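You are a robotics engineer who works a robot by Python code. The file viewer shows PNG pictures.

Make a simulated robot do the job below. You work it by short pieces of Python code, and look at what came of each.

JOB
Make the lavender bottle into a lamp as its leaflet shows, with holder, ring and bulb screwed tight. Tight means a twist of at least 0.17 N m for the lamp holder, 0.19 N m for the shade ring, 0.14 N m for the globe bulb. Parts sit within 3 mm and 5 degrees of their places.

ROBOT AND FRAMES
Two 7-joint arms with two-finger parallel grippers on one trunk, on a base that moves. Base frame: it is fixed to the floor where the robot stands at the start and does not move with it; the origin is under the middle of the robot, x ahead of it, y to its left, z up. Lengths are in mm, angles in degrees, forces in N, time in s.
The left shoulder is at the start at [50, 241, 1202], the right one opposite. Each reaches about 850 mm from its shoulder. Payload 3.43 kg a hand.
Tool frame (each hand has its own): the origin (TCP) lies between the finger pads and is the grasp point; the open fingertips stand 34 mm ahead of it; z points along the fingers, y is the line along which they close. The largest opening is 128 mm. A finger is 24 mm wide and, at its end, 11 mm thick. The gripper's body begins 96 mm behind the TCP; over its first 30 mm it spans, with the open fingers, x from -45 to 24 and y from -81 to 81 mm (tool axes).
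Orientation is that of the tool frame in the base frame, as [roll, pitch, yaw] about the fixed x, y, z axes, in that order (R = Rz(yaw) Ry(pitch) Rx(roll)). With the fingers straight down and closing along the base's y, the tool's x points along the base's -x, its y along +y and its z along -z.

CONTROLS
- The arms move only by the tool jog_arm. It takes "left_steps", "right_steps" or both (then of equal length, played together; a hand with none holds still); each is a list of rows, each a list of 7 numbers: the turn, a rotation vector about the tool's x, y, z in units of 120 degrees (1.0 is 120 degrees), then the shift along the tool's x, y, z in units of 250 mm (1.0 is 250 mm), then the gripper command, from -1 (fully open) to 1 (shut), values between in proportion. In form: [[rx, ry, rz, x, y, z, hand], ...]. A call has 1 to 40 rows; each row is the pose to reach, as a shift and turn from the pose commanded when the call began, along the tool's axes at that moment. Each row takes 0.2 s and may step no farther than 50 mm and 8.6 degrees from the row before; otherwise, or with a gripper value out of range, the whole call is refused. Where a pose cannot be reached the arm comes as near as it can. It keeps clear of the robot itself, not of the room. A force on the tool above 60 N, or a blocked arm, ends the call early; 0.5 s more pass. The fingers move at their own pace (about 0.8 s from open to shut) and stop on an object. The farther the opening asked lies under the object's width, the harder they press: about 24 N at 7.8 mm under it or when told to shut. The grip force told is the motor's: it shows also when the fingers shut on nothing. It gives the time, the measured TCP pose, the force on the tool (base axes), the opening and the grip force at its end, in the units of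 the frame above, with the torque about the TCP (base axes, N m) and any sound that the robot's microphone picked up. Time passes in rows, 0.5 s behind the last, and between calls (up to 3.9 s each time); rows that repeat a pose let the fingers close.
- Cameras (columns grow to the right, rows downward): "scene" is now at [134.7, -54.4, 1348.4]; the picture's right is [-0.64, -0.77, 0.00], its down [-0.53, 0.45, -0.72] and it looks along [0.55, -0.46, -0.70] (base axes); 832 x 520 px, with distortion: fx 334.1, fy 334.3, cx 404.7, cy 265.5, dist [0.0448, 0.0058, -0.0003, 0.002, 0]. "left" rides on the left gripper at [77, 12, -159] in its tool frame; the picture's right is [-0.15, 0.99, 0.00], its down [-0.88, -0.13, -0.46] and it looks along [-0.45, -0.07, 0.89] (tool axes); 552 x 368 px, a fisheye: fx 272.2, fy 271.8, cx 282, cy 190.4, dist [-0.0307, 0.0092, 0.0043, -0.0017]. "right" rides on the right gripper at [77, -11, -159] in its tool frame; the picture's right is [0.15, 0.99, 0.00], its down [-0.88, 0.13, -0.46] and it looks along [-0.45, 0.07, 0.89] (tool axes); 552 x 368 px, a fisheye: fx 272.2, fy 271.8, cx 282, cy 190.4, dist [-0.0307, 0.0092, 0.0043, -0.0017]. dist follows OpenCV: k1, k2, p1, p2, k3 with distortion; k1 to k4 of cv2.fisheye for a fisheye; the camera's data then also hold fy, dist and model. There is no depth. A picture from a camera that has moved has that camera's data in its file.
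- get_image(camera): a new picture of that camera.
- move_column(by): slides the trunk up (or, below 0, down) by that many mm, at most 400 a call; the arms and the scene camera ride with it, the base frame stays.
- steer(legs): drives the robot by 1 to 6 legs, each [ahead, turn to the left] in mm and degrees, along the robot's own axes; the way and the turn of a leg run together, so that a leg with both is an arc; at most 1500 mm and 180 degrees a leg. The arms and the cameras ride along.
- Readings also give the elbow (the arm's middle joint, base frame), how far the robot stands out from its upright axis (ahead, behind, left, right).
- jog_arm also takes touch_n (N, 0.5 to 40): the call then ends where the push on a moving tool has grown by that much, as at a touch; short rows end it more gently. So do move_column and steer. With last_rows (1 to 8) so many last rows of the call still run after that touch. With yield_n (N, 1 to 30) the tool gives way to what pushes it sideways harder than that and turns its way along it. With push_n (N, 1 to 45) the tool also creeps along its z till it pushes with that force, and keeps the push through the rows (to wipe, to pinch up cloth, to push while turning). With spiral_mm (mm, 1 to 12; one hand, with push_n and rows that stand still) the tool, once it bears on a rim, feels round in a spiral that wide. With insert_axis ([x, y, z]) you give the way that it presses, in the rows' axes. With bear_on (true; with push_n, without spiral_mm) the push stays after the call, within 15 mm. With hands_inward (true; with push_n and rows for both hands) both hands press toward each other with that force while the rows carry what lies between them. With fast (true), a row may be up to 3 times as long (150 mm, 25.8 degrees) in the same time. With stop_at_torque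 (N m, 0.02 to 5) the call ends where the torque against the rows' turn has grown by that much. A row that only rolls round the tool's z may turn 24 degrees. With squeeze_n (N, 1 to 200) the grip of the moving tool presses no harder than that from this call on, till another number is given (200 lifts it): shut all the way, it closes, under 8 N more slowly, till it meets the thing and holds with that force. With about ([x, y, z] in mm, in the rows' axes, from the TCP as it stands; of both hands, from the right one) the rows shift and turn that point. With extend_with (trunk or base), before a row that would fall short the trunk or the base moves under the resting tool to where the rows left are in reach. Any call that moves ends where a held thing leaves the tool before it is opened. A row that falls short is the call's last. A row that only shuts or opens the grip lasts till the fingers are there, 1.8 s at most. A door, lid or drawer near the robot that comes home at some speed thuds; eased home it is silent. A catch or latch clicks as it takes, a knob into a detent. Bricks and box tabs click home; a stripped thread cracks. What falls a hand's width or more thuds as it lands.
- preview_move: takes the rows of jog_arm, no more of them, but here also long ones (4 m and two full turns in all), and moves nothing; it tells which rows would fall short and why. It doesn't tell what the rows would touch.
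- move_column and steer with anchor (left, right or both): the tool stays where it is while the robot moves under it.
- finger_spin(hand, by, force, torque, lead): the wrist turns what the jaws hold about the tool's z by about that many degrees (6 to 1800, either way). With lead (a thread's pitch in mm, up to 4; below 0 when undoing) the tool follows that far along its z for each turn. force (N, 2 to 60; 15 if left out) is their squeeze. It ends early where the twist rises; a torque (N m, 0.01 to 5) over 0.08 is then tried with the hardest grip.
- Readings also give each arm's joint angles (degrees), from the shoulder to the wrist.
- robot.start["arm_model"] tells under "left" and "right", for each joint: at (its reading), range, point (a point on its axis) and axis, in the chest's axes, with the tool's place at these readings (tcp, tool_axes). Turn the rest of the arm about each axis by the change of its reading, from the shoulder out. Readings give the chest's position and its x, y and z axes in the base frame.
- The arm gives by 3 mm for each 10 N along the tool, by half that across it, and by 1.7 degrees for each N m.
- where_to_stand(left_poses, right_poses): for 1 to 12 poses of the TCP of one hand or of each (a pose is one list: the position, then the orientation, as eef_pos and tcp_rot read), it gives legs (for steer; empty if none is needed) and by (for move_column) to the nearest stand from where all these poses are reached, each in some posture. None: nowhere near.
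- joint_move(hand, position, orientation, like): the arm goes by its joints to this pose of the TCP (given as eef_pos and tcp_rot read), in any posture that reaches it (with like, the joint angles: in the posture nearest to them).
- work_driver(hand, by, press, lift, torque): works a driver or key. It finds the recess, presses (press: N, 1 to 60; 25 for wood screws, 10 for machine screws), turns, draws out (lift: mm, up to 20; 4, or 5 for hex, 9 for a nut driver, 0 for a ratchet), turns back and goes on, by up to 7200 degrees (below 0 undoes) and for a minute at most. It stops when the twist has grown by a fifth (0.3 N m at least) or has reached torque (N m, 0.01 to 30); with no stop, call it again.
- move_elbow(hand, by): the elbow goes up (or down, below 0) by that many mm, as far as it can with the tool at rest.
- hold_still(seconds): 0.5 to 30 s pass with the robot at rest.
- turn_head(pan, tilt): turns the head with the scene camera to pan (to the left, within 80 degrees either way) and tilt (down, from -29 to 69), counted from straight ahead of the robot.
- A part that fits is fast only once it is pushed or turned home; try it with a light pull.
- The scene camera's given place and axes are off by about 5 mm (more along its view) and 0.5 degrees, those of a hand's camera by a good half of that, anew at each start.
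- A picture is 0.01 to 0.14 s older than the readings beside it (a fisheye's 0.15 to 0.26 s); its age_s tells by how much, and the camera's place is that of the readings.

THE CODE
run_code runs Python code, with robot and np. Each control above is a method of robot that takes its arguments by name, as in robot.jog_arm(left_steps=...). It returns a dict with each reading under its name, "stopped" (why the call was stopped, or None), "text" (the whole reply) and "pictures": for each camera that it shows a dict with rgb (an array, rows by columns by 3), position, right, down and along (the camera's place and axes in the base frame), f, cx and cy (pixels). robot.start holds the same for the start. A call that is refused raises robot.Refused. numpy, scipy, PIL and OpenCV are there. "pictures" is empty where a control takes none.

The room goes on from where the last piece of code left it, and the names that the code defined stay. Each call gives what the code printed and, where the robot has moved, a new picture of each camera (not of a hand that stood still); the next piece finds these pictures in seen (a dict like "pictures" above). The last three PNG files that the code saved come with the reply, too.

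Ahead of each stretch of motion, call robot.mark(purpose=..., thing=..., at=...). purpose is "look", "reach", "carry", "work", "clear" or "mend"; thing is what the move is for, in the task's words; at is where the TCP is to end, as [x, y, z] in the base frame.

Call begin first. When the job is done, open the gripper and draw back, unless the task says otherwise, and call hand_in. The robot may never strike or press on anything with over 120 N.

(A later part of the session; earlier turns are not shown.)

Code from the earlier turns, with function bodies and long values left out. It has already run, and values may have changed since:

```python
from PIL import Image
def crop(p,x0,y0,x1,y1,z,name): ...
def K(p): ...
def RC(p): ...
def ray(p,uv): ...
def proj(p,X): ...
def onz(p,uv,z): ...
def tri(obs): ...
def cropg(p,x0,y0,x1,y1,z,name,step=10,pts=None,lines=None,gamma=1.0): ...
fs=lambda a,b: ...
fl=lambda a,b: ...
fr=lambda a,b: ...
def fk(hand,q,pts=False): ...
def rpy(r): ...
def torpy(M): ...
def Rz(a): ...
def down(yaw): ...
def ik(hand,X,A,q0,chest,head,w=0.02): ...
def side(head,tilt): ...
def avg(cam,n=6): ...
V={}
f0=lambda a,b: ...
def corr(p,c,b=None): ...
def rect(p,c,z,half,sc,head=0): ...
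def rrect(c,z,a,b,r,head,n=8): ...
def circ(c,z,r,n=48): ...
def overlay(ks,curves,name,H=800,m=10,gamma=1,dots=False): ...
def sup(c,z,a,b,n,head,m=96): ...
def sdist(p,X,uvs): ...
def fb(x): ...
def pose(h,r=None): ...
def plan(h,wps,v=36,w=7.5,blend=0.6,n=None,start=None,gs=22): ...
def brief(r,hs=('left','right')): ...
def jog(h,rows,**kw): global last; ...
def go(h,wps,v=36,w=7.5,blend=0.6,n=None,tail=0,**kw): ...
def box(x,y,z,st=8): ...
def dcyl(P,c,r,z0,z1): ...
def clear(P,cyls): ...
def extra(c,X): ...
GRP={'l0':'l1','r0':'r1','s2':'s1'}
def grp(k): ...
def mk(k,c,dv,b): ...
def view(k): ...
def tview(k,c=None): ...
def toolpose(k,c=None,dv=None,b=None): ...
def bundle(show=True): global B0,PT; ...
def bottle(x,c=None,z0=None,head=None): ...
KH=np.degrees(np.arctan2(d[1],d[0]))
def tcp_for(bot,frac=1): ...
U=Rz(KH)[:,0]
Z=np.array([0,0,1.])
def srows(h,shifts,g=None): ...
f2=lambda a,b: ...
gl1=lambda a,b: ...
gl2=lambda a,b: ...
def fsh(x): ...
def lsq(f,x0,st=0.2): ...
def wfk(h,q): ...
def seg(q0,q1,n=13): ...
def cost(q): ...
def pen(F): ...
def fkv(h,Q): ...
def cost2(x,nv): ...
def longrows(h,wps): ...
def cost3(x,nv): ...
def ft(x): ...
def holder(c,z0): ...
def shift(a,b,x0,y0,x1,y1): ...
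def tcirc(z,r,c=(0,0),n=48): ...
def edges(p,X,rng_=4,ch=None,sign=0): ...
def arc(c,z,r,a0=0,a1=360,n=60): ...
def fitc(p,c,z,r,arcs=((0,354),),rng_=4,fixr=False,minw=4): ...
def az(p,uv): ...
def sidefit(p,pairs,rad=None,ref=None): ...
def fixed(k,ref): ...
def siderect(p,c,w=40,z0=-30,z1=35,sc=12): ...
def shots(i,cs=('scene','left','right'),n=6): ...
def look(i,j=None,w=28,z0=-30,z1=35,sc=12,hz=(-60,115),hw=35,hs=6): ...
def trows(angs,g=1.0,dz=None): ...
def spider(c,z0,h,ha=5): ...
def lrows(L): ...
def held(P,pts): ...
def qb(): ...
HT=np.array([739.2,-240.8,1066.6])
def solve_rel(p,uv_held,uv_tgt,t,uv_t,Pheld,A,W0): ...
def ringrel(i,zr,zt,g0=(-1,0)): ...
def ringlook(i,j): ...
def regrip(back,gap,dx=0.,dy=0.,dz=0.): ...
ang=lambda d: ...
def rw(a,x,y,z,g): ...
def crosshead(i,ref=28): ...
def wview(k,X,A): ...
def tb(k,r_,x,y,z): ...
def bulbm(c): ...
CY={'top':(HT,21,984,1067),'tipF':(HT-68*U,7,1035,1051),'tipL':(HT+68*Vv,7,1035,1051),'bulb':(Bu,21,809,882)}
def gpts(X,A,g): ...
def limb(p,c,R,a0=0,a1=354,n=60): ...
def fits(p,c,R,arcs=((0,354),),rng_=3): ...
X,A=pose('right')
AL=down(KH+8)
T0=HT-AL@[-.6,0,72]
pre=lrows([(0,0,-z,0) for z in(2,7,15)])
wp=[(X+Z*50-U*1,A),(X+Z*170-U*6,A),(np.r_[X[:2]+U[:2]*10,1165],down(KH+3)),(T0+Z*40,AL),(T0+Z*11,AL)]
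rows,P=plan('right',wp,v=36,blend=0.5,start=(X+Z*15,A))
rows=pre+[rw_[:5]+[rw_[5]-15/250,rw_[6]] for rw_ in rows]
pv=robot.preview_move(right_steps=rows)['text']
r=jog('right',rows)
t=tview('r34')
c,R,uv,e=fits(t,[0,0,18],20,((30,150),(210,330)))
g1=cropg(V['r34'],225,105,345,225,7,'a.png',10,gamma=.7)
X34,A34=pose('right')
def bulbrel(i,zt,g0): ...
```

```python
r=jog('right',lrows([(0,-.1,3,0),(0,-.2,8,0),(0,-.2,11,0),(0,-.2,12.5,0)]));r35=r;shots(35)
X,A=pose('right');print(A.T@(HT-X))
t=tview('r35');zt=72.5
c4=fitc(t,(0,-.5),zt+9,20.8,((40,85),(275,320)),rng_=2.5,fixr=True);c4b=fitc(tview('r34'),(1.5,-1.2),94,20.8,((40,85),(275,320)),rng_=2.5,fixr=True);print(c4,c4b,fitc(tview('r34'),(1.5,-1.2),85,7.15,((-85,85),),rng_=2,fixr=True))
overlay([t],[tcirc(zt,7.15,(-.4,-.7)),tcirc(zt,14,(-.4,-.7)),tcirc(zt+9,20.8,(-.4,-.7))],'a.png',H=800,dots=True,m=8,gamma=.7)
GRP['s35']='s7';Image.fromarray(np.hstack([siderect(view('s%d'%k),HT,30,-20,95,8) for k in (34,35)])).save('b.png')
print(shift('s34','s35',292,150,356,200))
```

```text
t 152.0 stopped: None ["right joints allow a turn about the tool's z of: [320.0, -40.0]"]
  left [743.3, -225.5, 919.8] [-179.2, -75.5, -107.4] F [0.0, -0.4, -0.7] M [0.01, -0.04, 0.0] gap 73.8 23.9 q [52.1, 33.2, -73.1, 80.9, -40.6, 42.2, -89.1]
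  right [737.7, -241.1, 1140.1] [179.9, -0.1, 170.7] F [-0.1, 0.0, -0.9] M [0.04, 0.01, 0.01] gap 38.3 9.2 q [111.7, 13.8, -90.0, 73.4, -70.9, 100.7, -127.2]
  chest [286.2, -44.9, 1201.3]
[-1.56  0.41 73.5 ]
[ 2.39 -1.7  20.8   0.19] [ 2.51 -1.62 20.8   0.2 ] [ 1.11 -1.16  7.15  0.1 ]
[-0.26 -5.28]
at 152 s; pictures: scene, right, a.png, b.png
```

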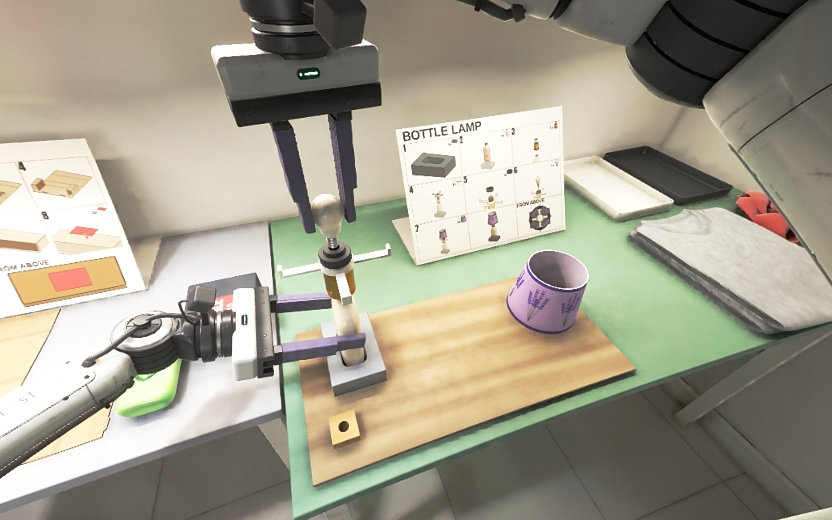

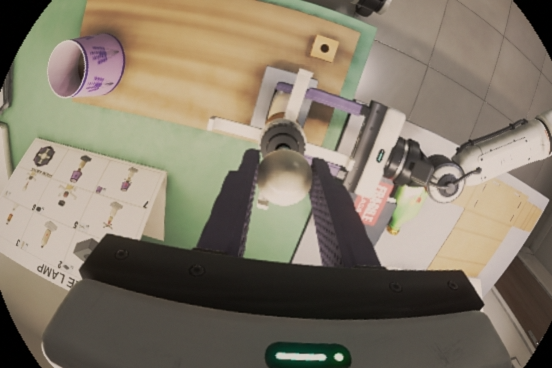

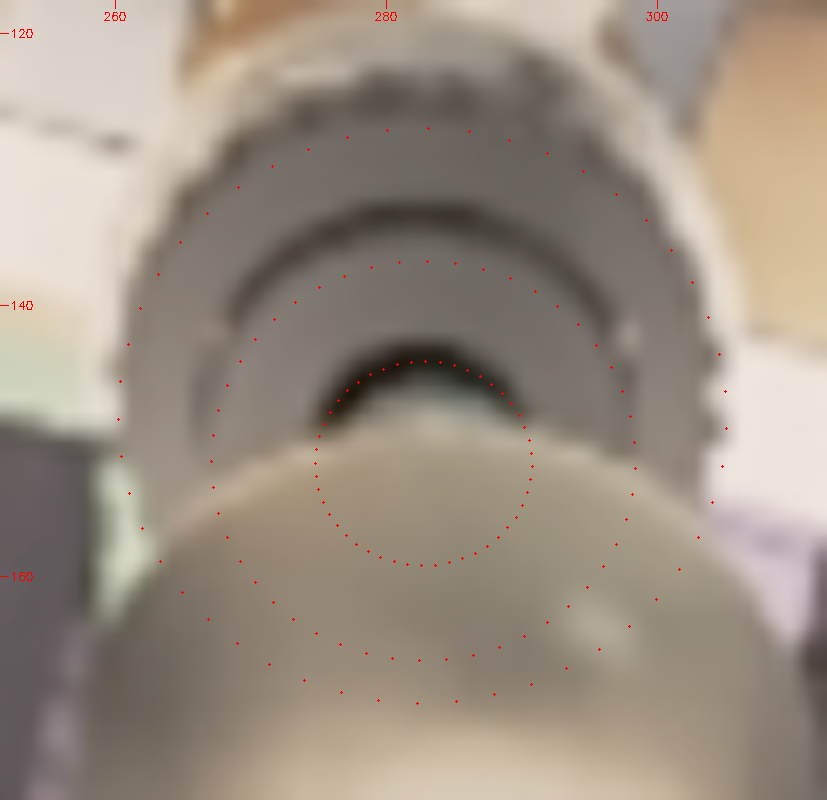

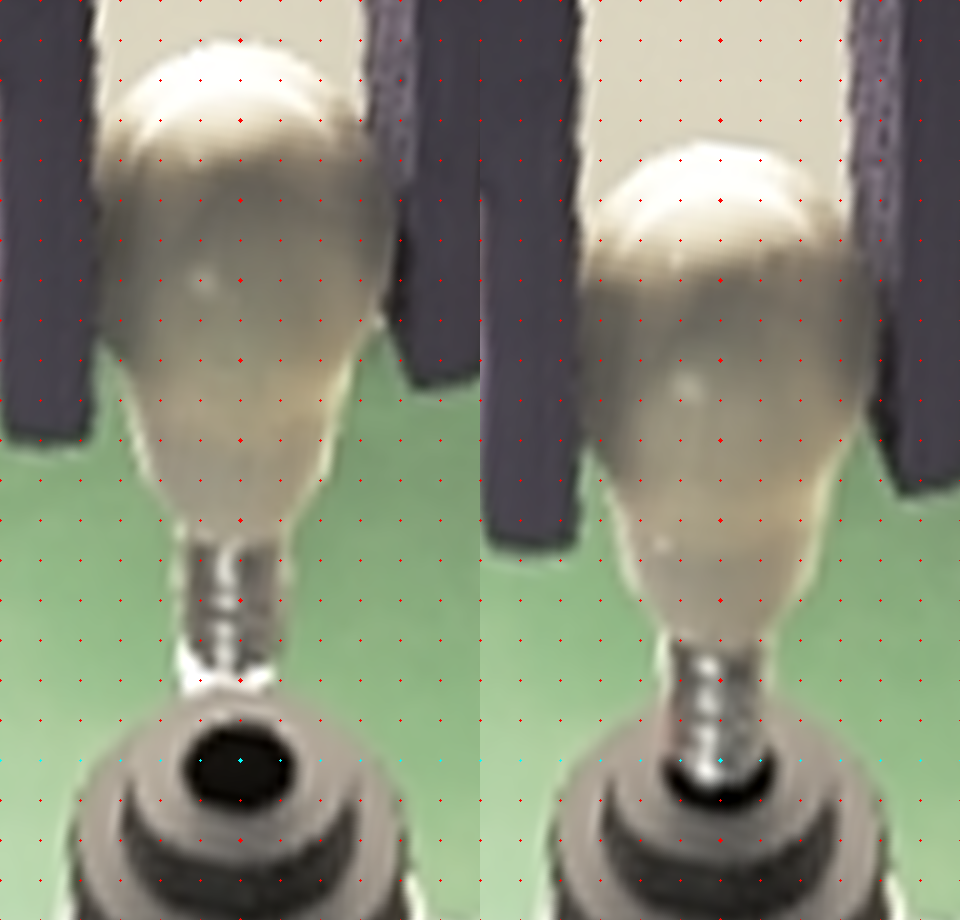

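```python
r=jog('right',lrows([(.6,-.2,0,0),(1.2,-.45,0,0)]));r36=r;shots(36)
t=tview('r36')
print(fitc(tview('r35'),(1,-1),zt,7.15,((-55,55),),rng_=1.5,fixr=True),fitc(t,(1,-1),zt+9,20.8,((40,85),(275,320)),rng_=2.5,fixr=True))
print(shift('r35','r36',205,110,262,140),shift('r35','r36',280,62,320,118))
overlay([tview('r35'),t],[tcirc(zt,7.15,(-.4,-.7)),tcirc(zt,14,(-.4,-.7)),tcirc(zt+9,20.8,(-.4,-.7))],'a.png',H=700,dots=True,m=8,gamma=.7)
GRP['s36']='s7';Image.fromarray(np.hstack([siderect(view('s%d'%k),HT,30,-20,95,8) for k in (35,36)])).save('b.png')
```

```text
t 152.6 stopped: None ["right joints allow a turn about the tool's z of: [320.0, -40.0]"]
  left [743.3, -225.5, 919.8] [-179.2, -75.5, -107.4] F [-0.4, 1.3, -0.8] M [-0.01, -0.04, -0.01] gap 73.8 24.3 q [52.1, 33.2, -73.1, 80.9, -40.6, 42.2, -89.2]
  right [738.5, -240.6, 1138.9] [179.9, -0.2, 170.7] F [0.7, 0.3, 0.1] M [0.0, -0.01, 0.03] gap 38.3 9.3 q [111.7, 13.8, -90.0, 73.6, -70.9, 100.7, -127.0]
  chest [286.2, -44.8, 1201.3]
[ 0.96 -1.2   7.15  0.08] [ 1.91 -0.65 20.8   0.19]
[0.53 0.58] [0.91 0.67]
at 153 s; pictures: scene, a.png, b.png
```

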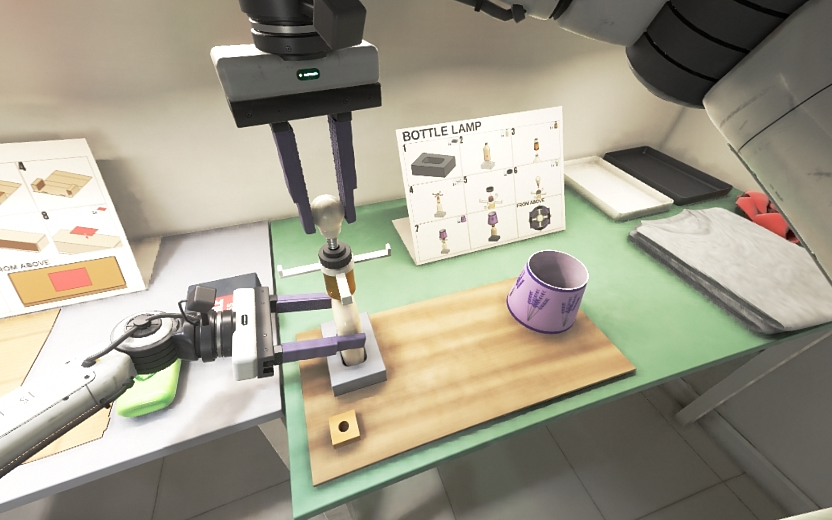

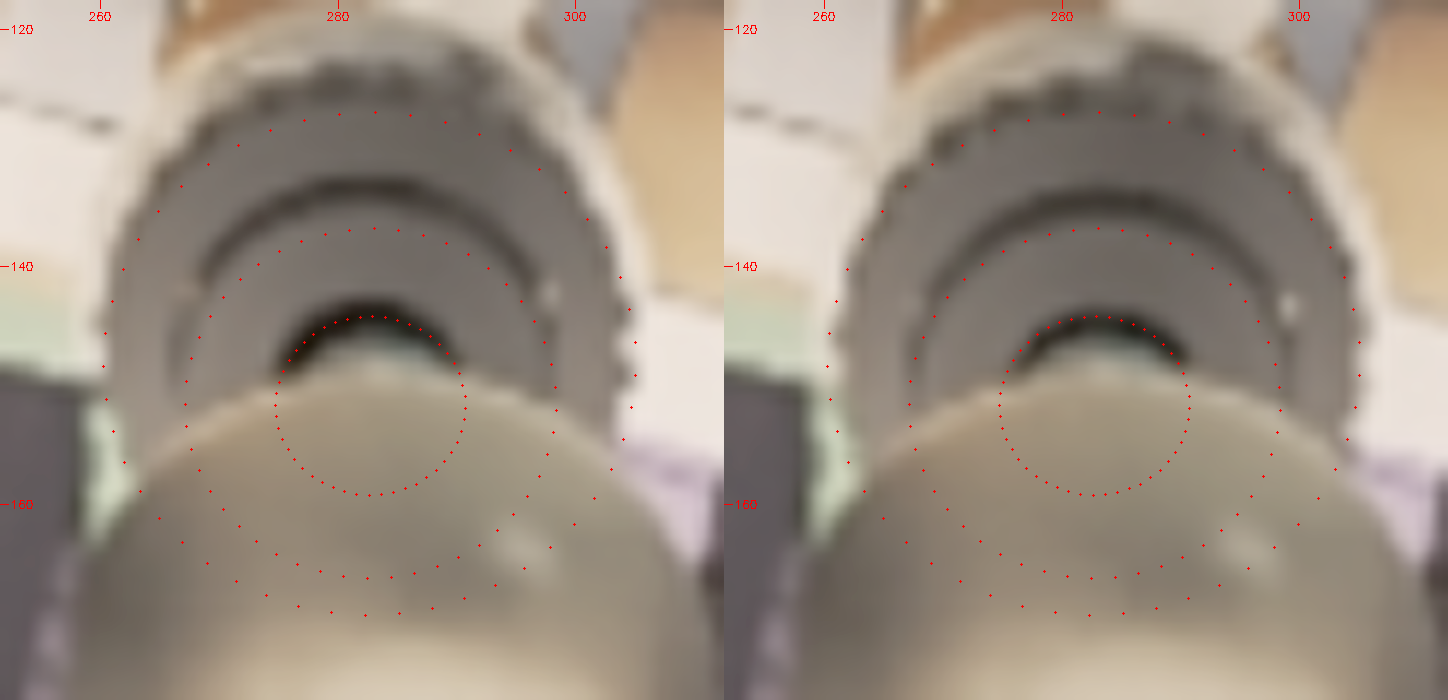

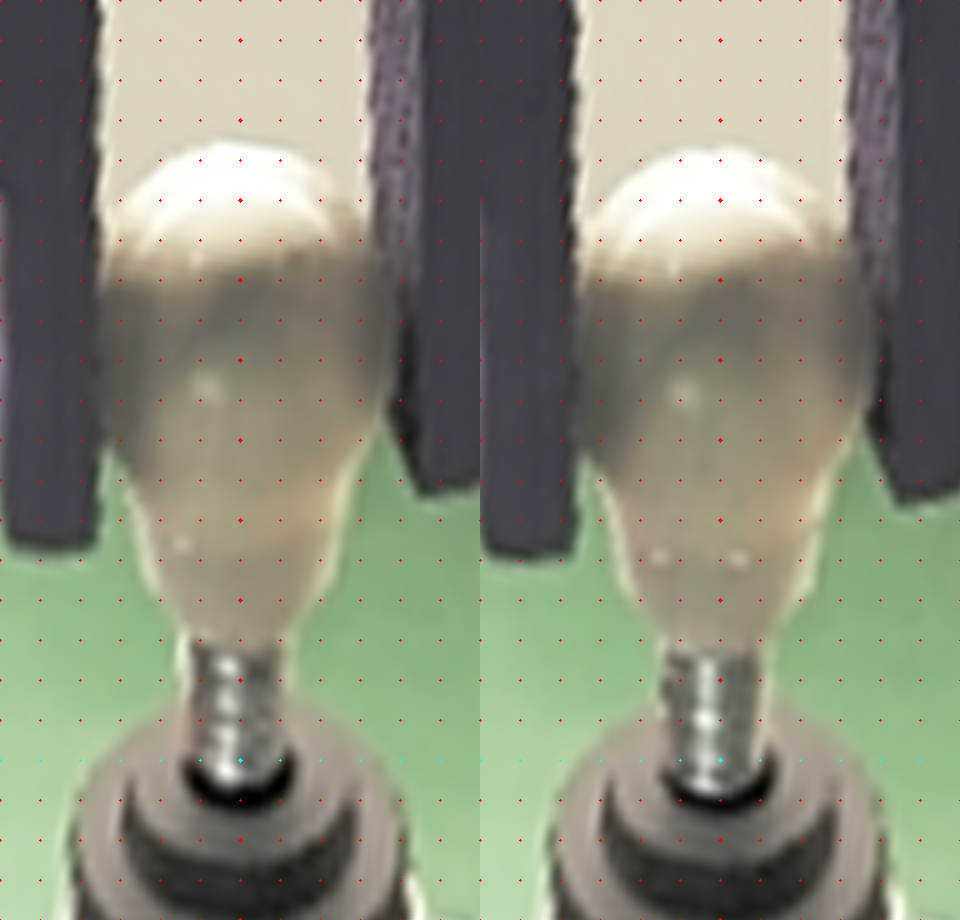

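```python
r=jog('right',lrows([(.5,-.25,0.2,0)]+[(.6,-.3,z,0) for z in np.arange(1,16,1.0)]),touch_n=3);r37=r;shots(37)
print(r36['right_eef_pos'][2]-r['right_eef_pos'][2])
def bulblook(i,j):
    GRP['s%d'%i]='s7';Image.fromarray(np.hstack([siderect(view('s%d'%k),HT,36,-30,85,8) for k in (j,i)])).save('b.png')
    t=tview('r%d'%i);c,R,uv,e=fits(t,[0,0,18],20,((30,150),(210,330)));print('globe',onz(t,uv,17.8),R,e)
    cropg(V['r%d'%i],190,65,380,240,4,'a.png',20,gamma=.8)
bulblook(37,36)
```

```text
t 155.8 stopped: stopped in row 14 (right hand): the force on the tool changed by as much as was asked; the commanded pose now lies on the row's line, as far along as the tool got ["right joints allow a turn about the tool's z of: [320.0, -40.0]", "stopped in row 14 (right hand): the force on the tool changed by as much as was asked; the commanded pose now lies on the row's line, as far along as the tool got"]
  left [743.2, -225.4, 919.7] [-178.9, -75.6, -107.8] F [0.2, -0.1, -0.9] M [-0.02, -0.06, -0.02] gap 73.8 24.1 q [52.1, 33.2, -73.1, 80.9, -40.6, 42.2, -89.3]
  right [738.4, -241.1, 1130.9] [-180.0, -0.2, 170.7] F [0.7, -1.2, 0.0] M [-0.02, -0.02, 0.02] gap 38.3 8.9 q [110.8, 14.3, -90.3, 74.9, -71.5, 99.9, -126.5]
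  chest [286.2, -44.8, 1201.3]
8.0
globe [-0.58 -0.08 17.8 ] 20.112651959210915 0.20175571330301523
at 156 s; pictures: scene, right, b.png, a.png
```

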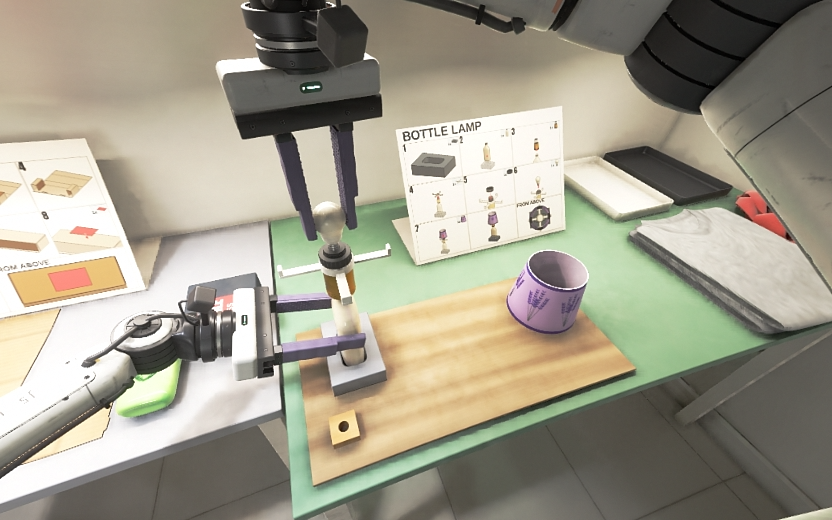

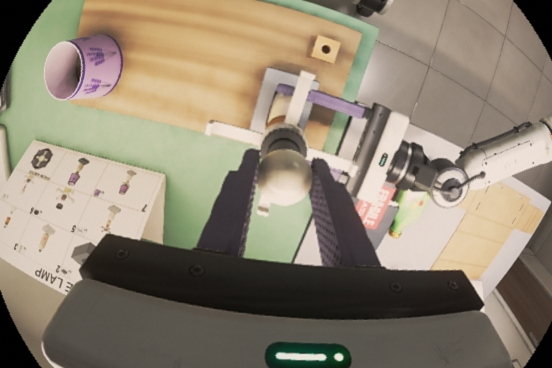

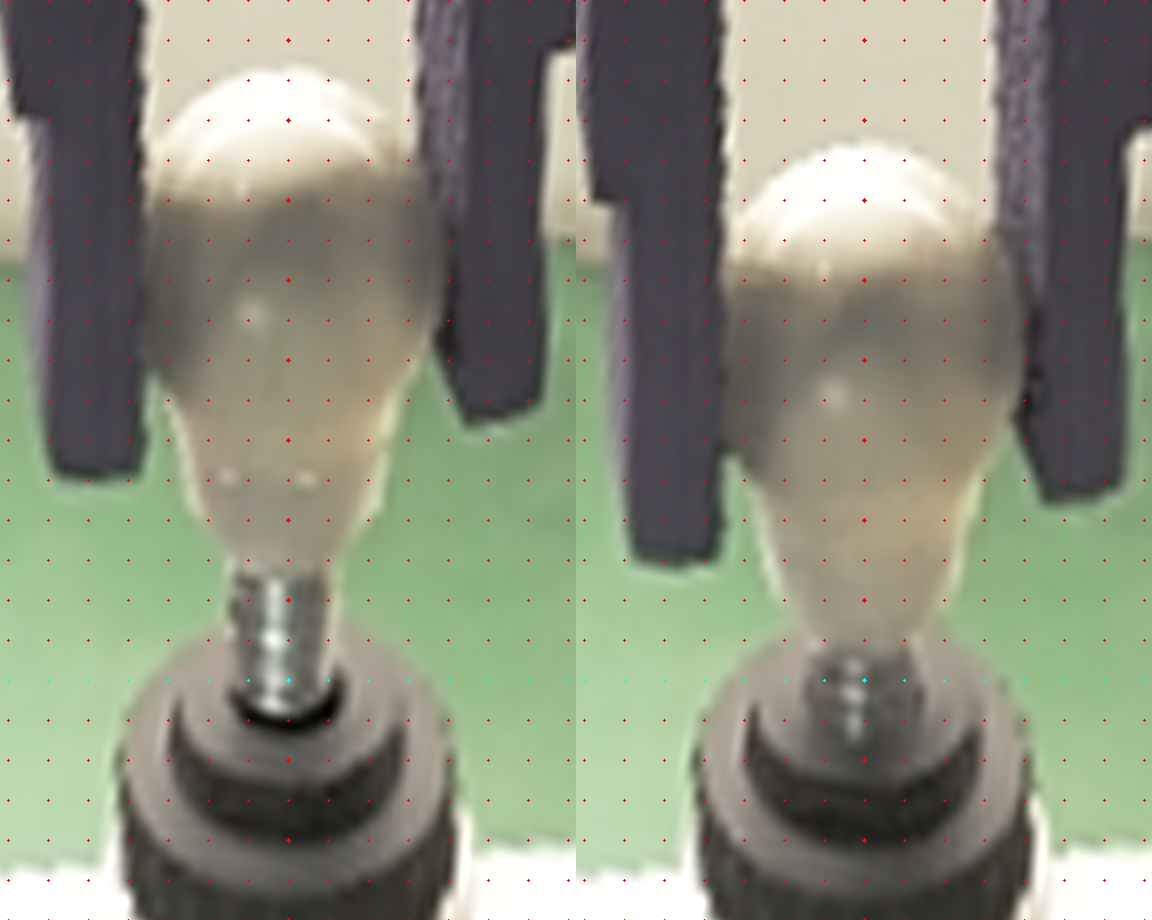

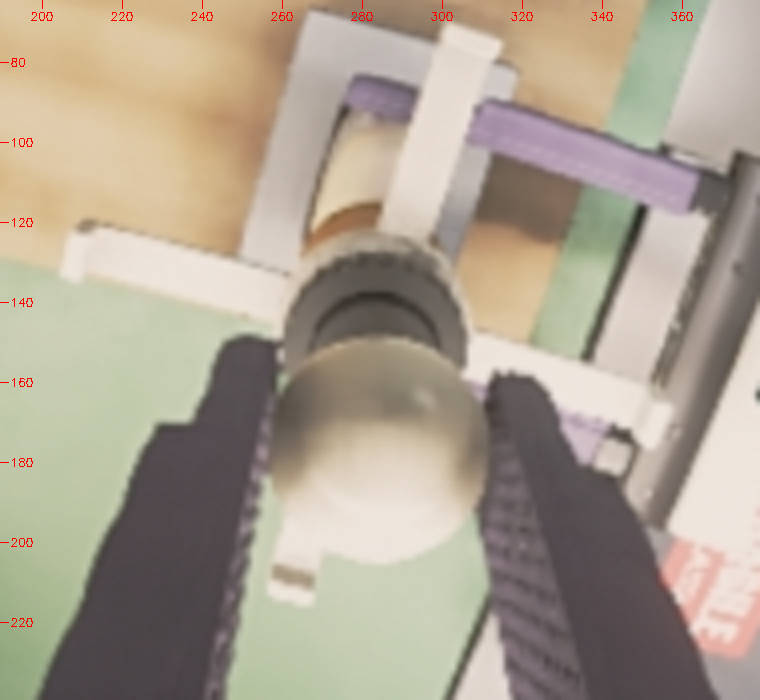

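```python
robot.mark(purpose="work",thing="globe bulb",at=list(map(float,pose('right')[0]-Z*6)))
r=jog('right',trows([0,5]+list(range(14,281,14))),push_n=3,stop_at_torque=0.12,about=[-0.5,0,18]);r38=r;shots(38);bulblook(38,37)
```

```text
t 160.6 stopped: None ["right joints allow a turn about the tool's z of: [40.0, -320.0]"]
  left [743.2, -225.2, 919.7] [-178.7, -75.6, -107.9] F [-0.4, 0.8, -2.3] M [-0.02, -0.06, -0.05] gap 73.8 23.5 q [52.0, 33.2, -73.0, 80.8, -40.5, 42.4, -89.5]
  right [739.3, -240.6, 1129.1] [-179.9, 0.0, -109.1] F [0.0, -1.0, 3.4] M [-0.03, -0.01, 0.01] gap 38.3 9.6 q [128.7, 9.8, -118.8, 75.3, -47.9, 83.2, 144.1]
  chest [286.1, -44.8, 1201.3]
globe [-0.47 -0.18 17.8 ] 20.16313517947972 0.13443974232514222
at 161 s; pictures: scene, right, b.png, a.png
```

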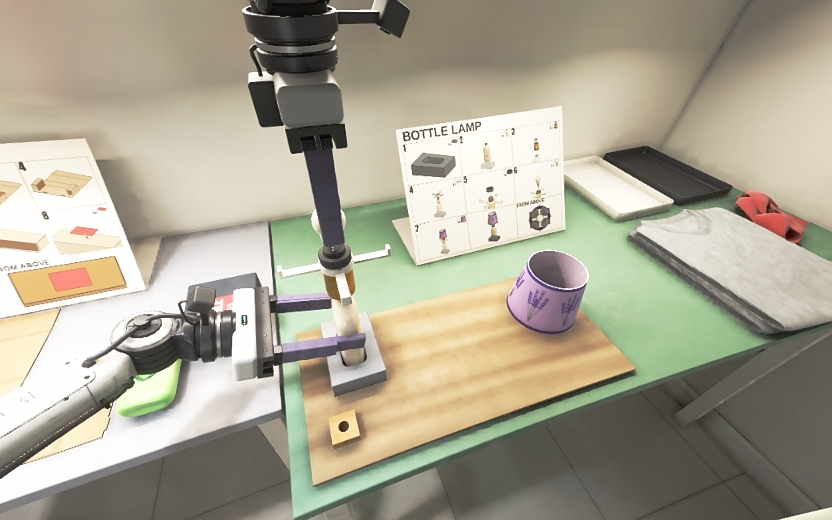

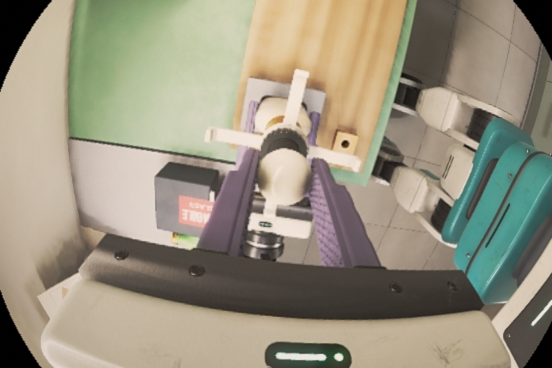

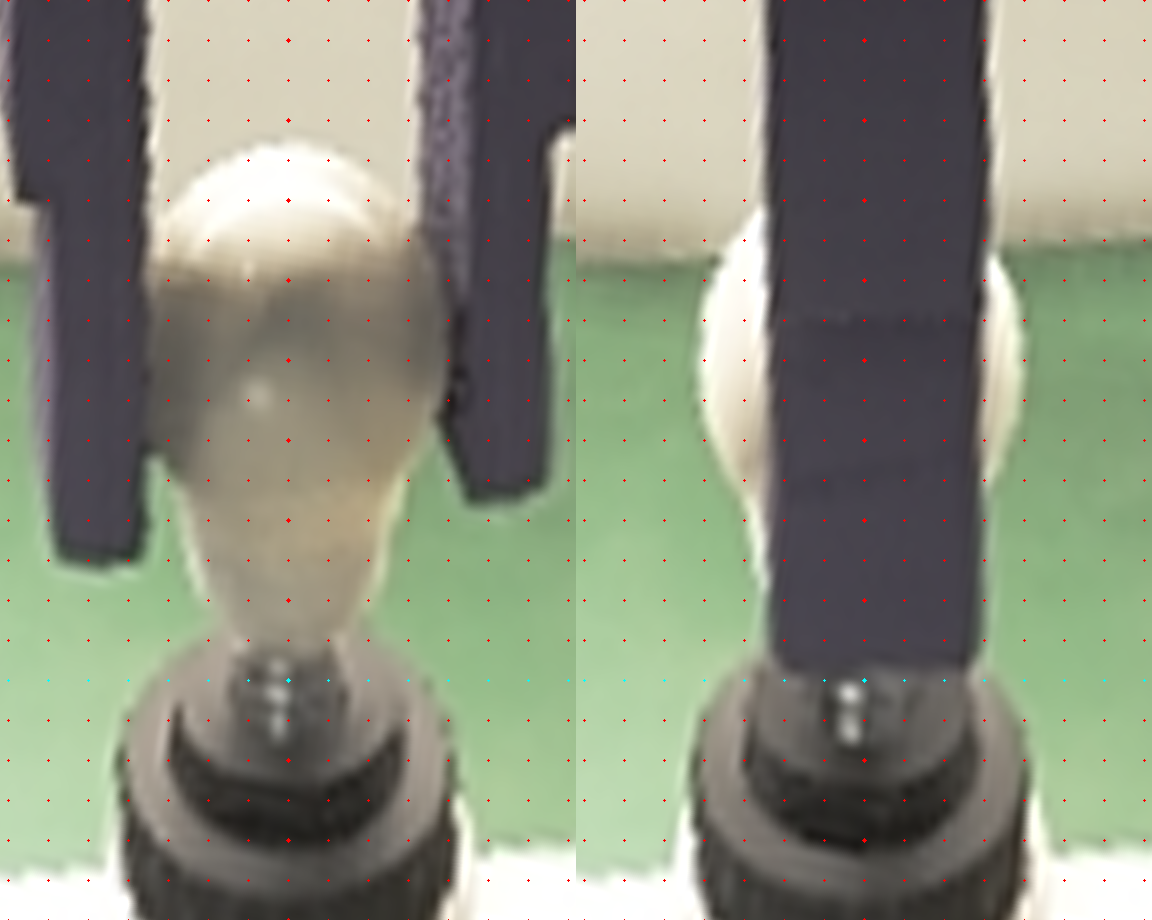

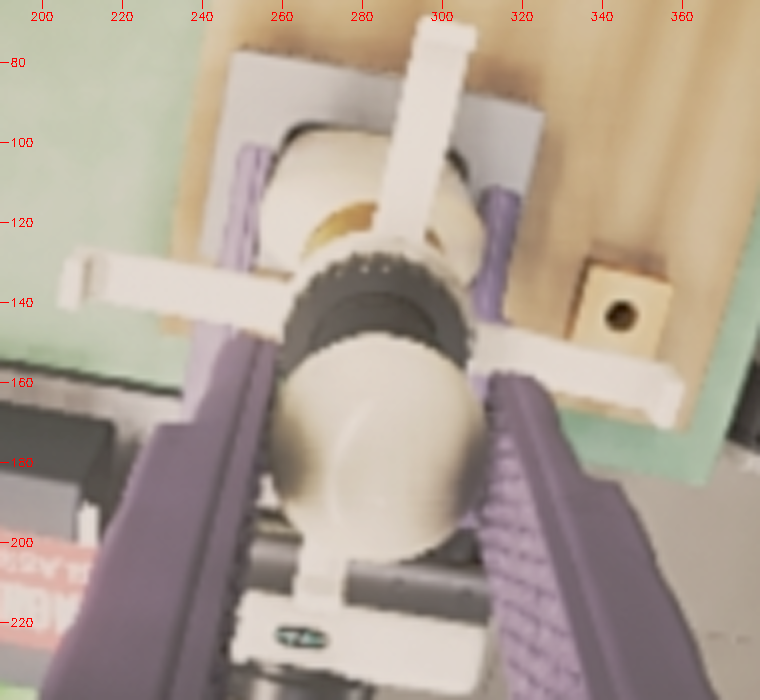

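```python
r=regrip(280,49,dx=-0.4,dz=-0.9)
r=jog('right',trows([0,5]+list(range(14,255,12))),push_n=3,stop_at_torque=0.12);r39=r;shots(39);bulblook(39,38)
```

```text
t 165.4 stopped: None ["right joints allow a turn about the tool's z of: [320.0, -40.0]"]
  left [743.3, -225.6, 919.8] [-179.3, -75.5, -107.3] F [-0.9, 0.8, -1.9] M [-0.02, -0.04, -0.01] gap 73.8 23.4 q [52.2, 33.3, -73.2, 81.0, -40.6, 42.2, -89.0]
  right [738.4, -240.9, 1128.9] [180.0, 0.2, 170.9] F [0.6, 0.6, 0.7] M [0.04, -0.02, 0.0] gap 37.8 8.9 q [107.9, 14.4, -85.8, 75.3, -75.3, 102.4, -125.6]
  chest [286.0, -45.0, 1200.5]
t 170.5 stopped: None ["right joints allow a turn about the tool's z of: [70.0, -300.0]"]
  left [742.0, -225.2, 919.3] [-178.4, -75.7, -108.3] F [-1.3, 1.6, -2.0] M [-0.11, -0.1, -0.04] gap 73.8 23.4 q [52.0, 33.3, -73.0, 81.0, -40.5, 42.3, -89.4]
  right [737.8, -240.2, 1126.9] [-179.9, 0.0, -83.5] F [1.6, -2.0, 2.2] M [-0.03, -0.01, 0.03] gap 37.8 8.7 q [121.2, 13.0, -106.7, 75.6, -58.7, 89.6, 123.5]
  chest [285.9, -44.8, 1200.5]
globe [-0.23 -0.24 17.8 ] 20.085330588589564 0.12944927018530095
at 170 s; pictures: scene, right, b.png, a.png
```

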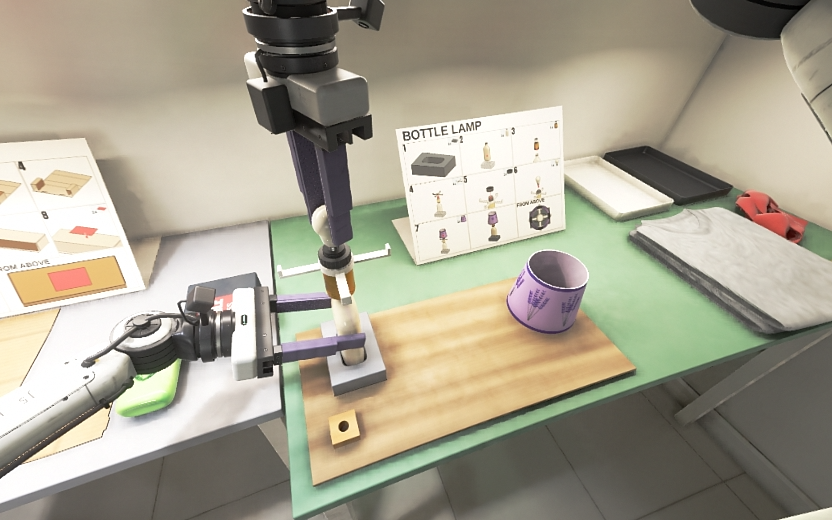

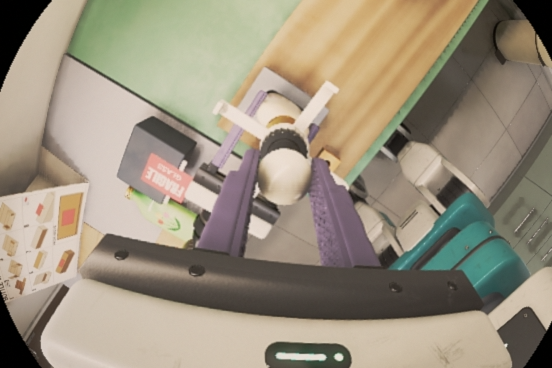

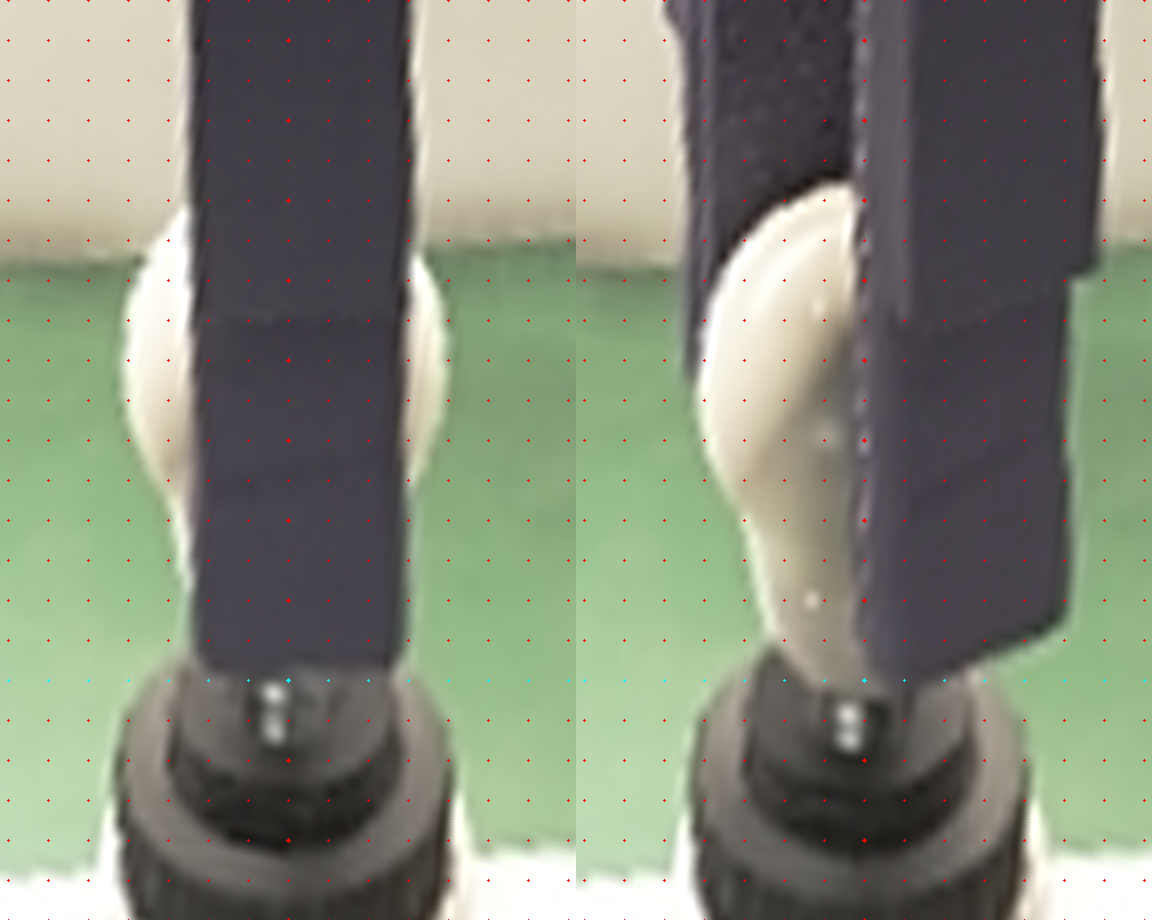

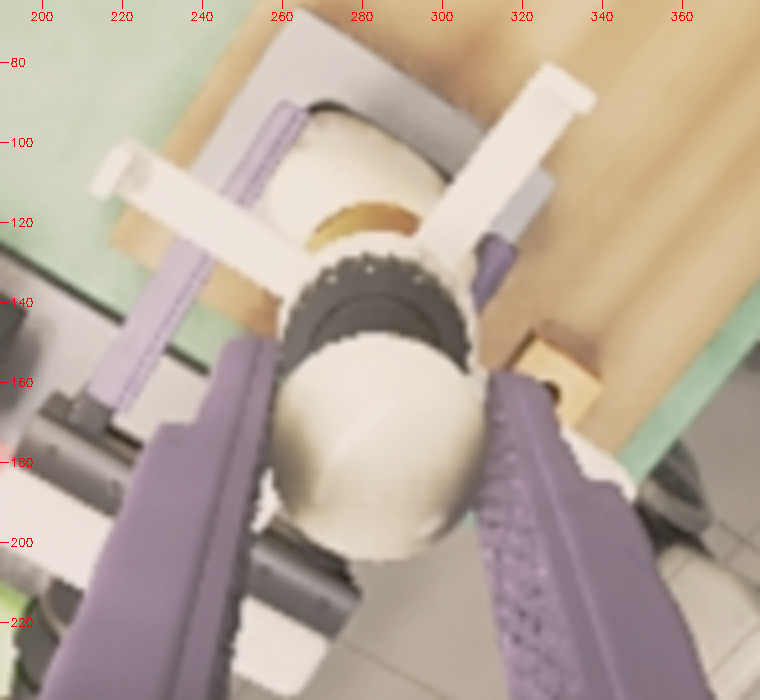

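```python
r=regrip(254,49,dx=0.4,dy=-0.3,dz=-0.8)
r=jog('right',trows([0,5]+list(range(14,255,10))),push_n=3,stop_at_torque=0.10,squeeze_n=12);r40=r;shots(40);bulblook(40,39)
```

```text
t 175.0 stopped: None ["right joints allow a turn about the tool's z of: [320.0, -40.0]"]
  left [742.3, -225.6, 919.3] [-179.1, -75.5, -107.5] F [-0.6, -0.9, -1.4] M [0.01, -0.02, 0.0] gap 73.8 23.7 q [52.2, 33.3, -73.2, 81.0, -40.6, 42.2, -89.0]
  right [738.0, -240.6, 1126.8] [179.8, 0.1, 170.9] F [0.1, -0.2, 0.6] M [-0.04, 0.03, -0.02] gap 37.9 8.7 q [107.7, 14.5, -85.9, 75.5, -75.2, 102.1, -125.7]
  chest [286.0, -44.9, 1200.5]
t 180.8 stopped: None ["right joints allow a turn about the tool's z of: [70.0, -300.0]"]
  left [742.1, -225.3, 919.3] [-178.7, -75.6, -108.0] F [-1.0, 1.5, -2.1] M [-0.12, -0.11, -0.05] gap 73.8 23.3 q [52.1, 33.2, -73.0, 81.0, -40.6, 42.3, -89.3]
  right [737.2, -242.2, 1124.3] [-179.9, 0.0, -83.3] F [0.9, -1.6, 2.8] M [-0.02, 0.05, 0.03] gap 37.8 12.1 q [120.9, 13.0, -106.8, 75.6, -58.7, 89.5, 123.3]
  chest [285.9, -44.9, 1200.5]
globe [-0.06 -0.25 17.8 ] 20.10598900081692 0.1360504900799242
at 181 s; pictures: scene, b.png, a.png
```

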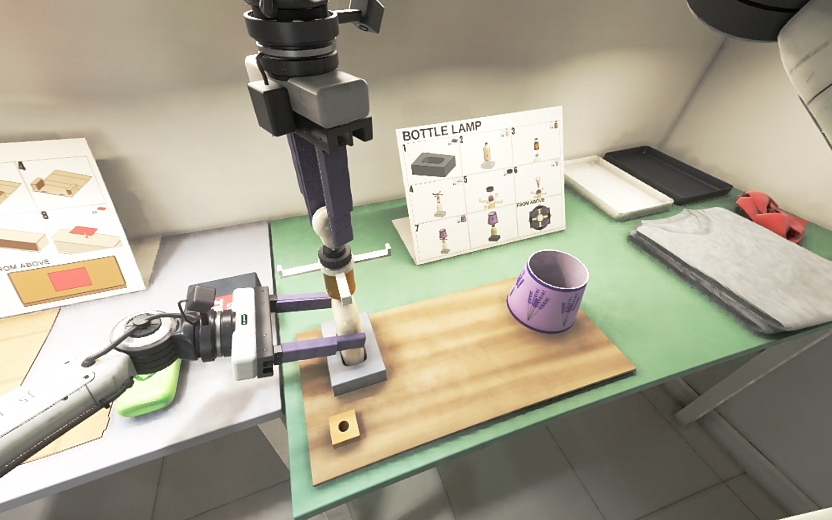

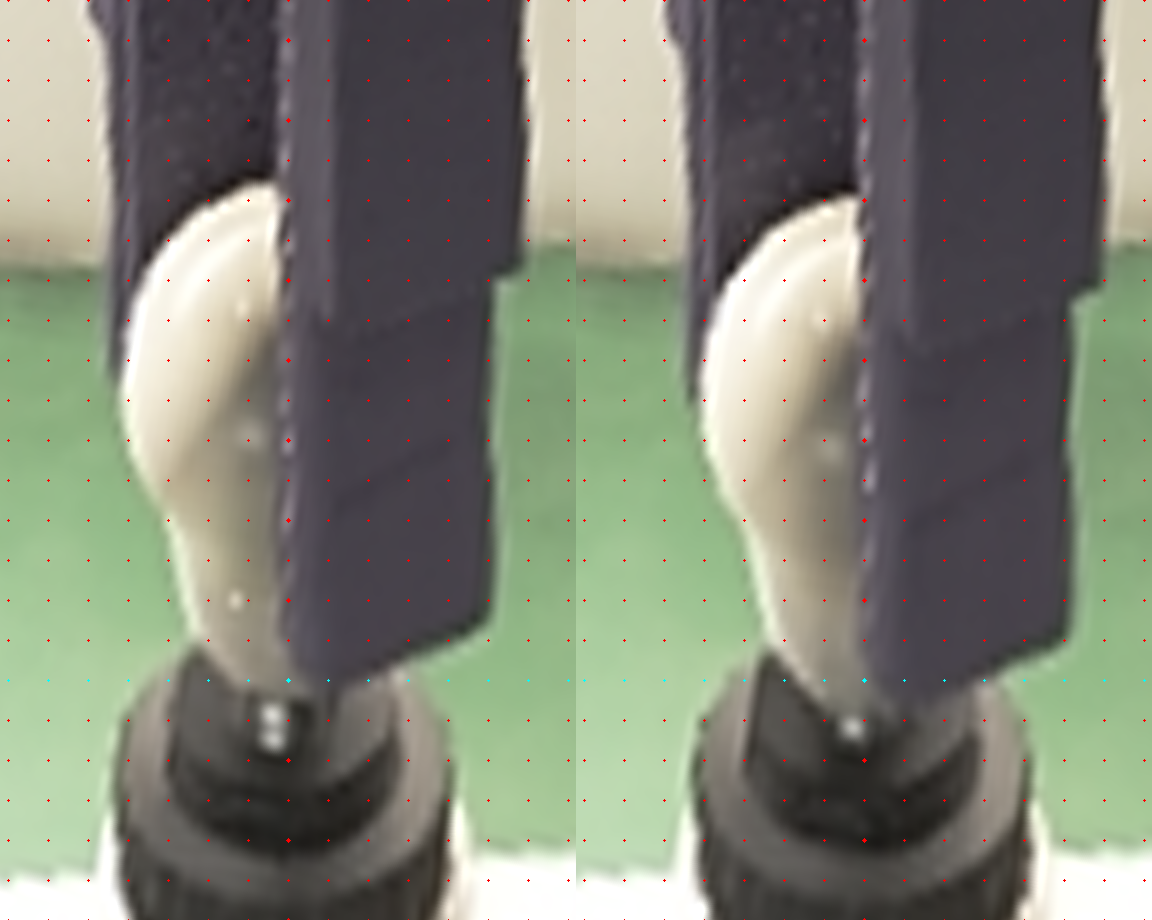

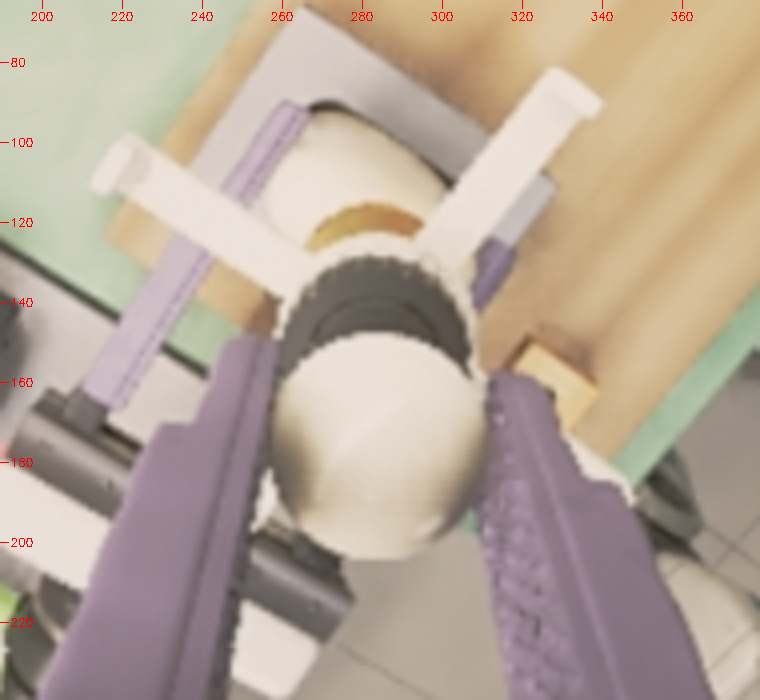

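```python
r=regrip(254,49,dx=0.3,dy=-0.1,dz=-0.8)
r=jog('right',trows([0,4]+list(range(10,275,8))),push_n=3,stop_at_torque=0.10);r41=r;shots(41);bulblook(41,40)
```

```text
t 185.3 stopped: None ["right joints allow a turn about the tool's z of: [320.0, -40.0]"]
  left [742.3, -225.5, 919.3] [-179.3, -75.4, -107.4] F [0.0, 0.1, -0.9] M [0.01, -0.03, 0.01] gap 73.8 23.9 q [52.2, 33.3, -73.1, 81.0, -40.6, 42.2, -89.0]
  right [737.5, -242.3, 1124.2] [179.9, -0.1, 170.7] F [-0.3, 0.8, -0.7] M [0.01, 0.02, -0.02] gap 37.8 11.9 q [106.7, 14.3, -84.9, 75.3, -76.2, 102.8, -125.4]
  chest [286.0, -44.9, 1200.6]
t 193.3 stopped: stopped in row 36 (right hand): the torque grew by the amount asked; the commanded pose is now the measured one ["right joints allow a turn about the tool's z of: [50.0, -320.0]", 'stopped in row 36 (right hand): the torque grew by the amount asked; the commanded pose is now the measured one']
  left [742.1, -225.4, 919.3] [-179.0, -75.5, -107.4] F [-1.2, 0.9, -1.4] M [0.01, -0.05, 0.13] gap 73.8 23.6 q [52.1, 33.3, -73.1, 81.2, -40.7, 42.0, -89.0]
  right [738.4, -241.0, 1121.8] [180.0, -0.1, -102.6] F [0.6, -0.5, 0.8] M [-0.01, 0.0, -0.12] gap 37.8 11.6 q [120.8, 13.1, -106.9, 75.8, -58.8, 89.2, 142.6]
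  chest [286.0, -44.9, 1200.6]
globe [ 0.03 -0.15 17.8 ] 20.147661644658868 0.07656454394316015
at 193 s; pictures: scene, right, b.png, a.png
```

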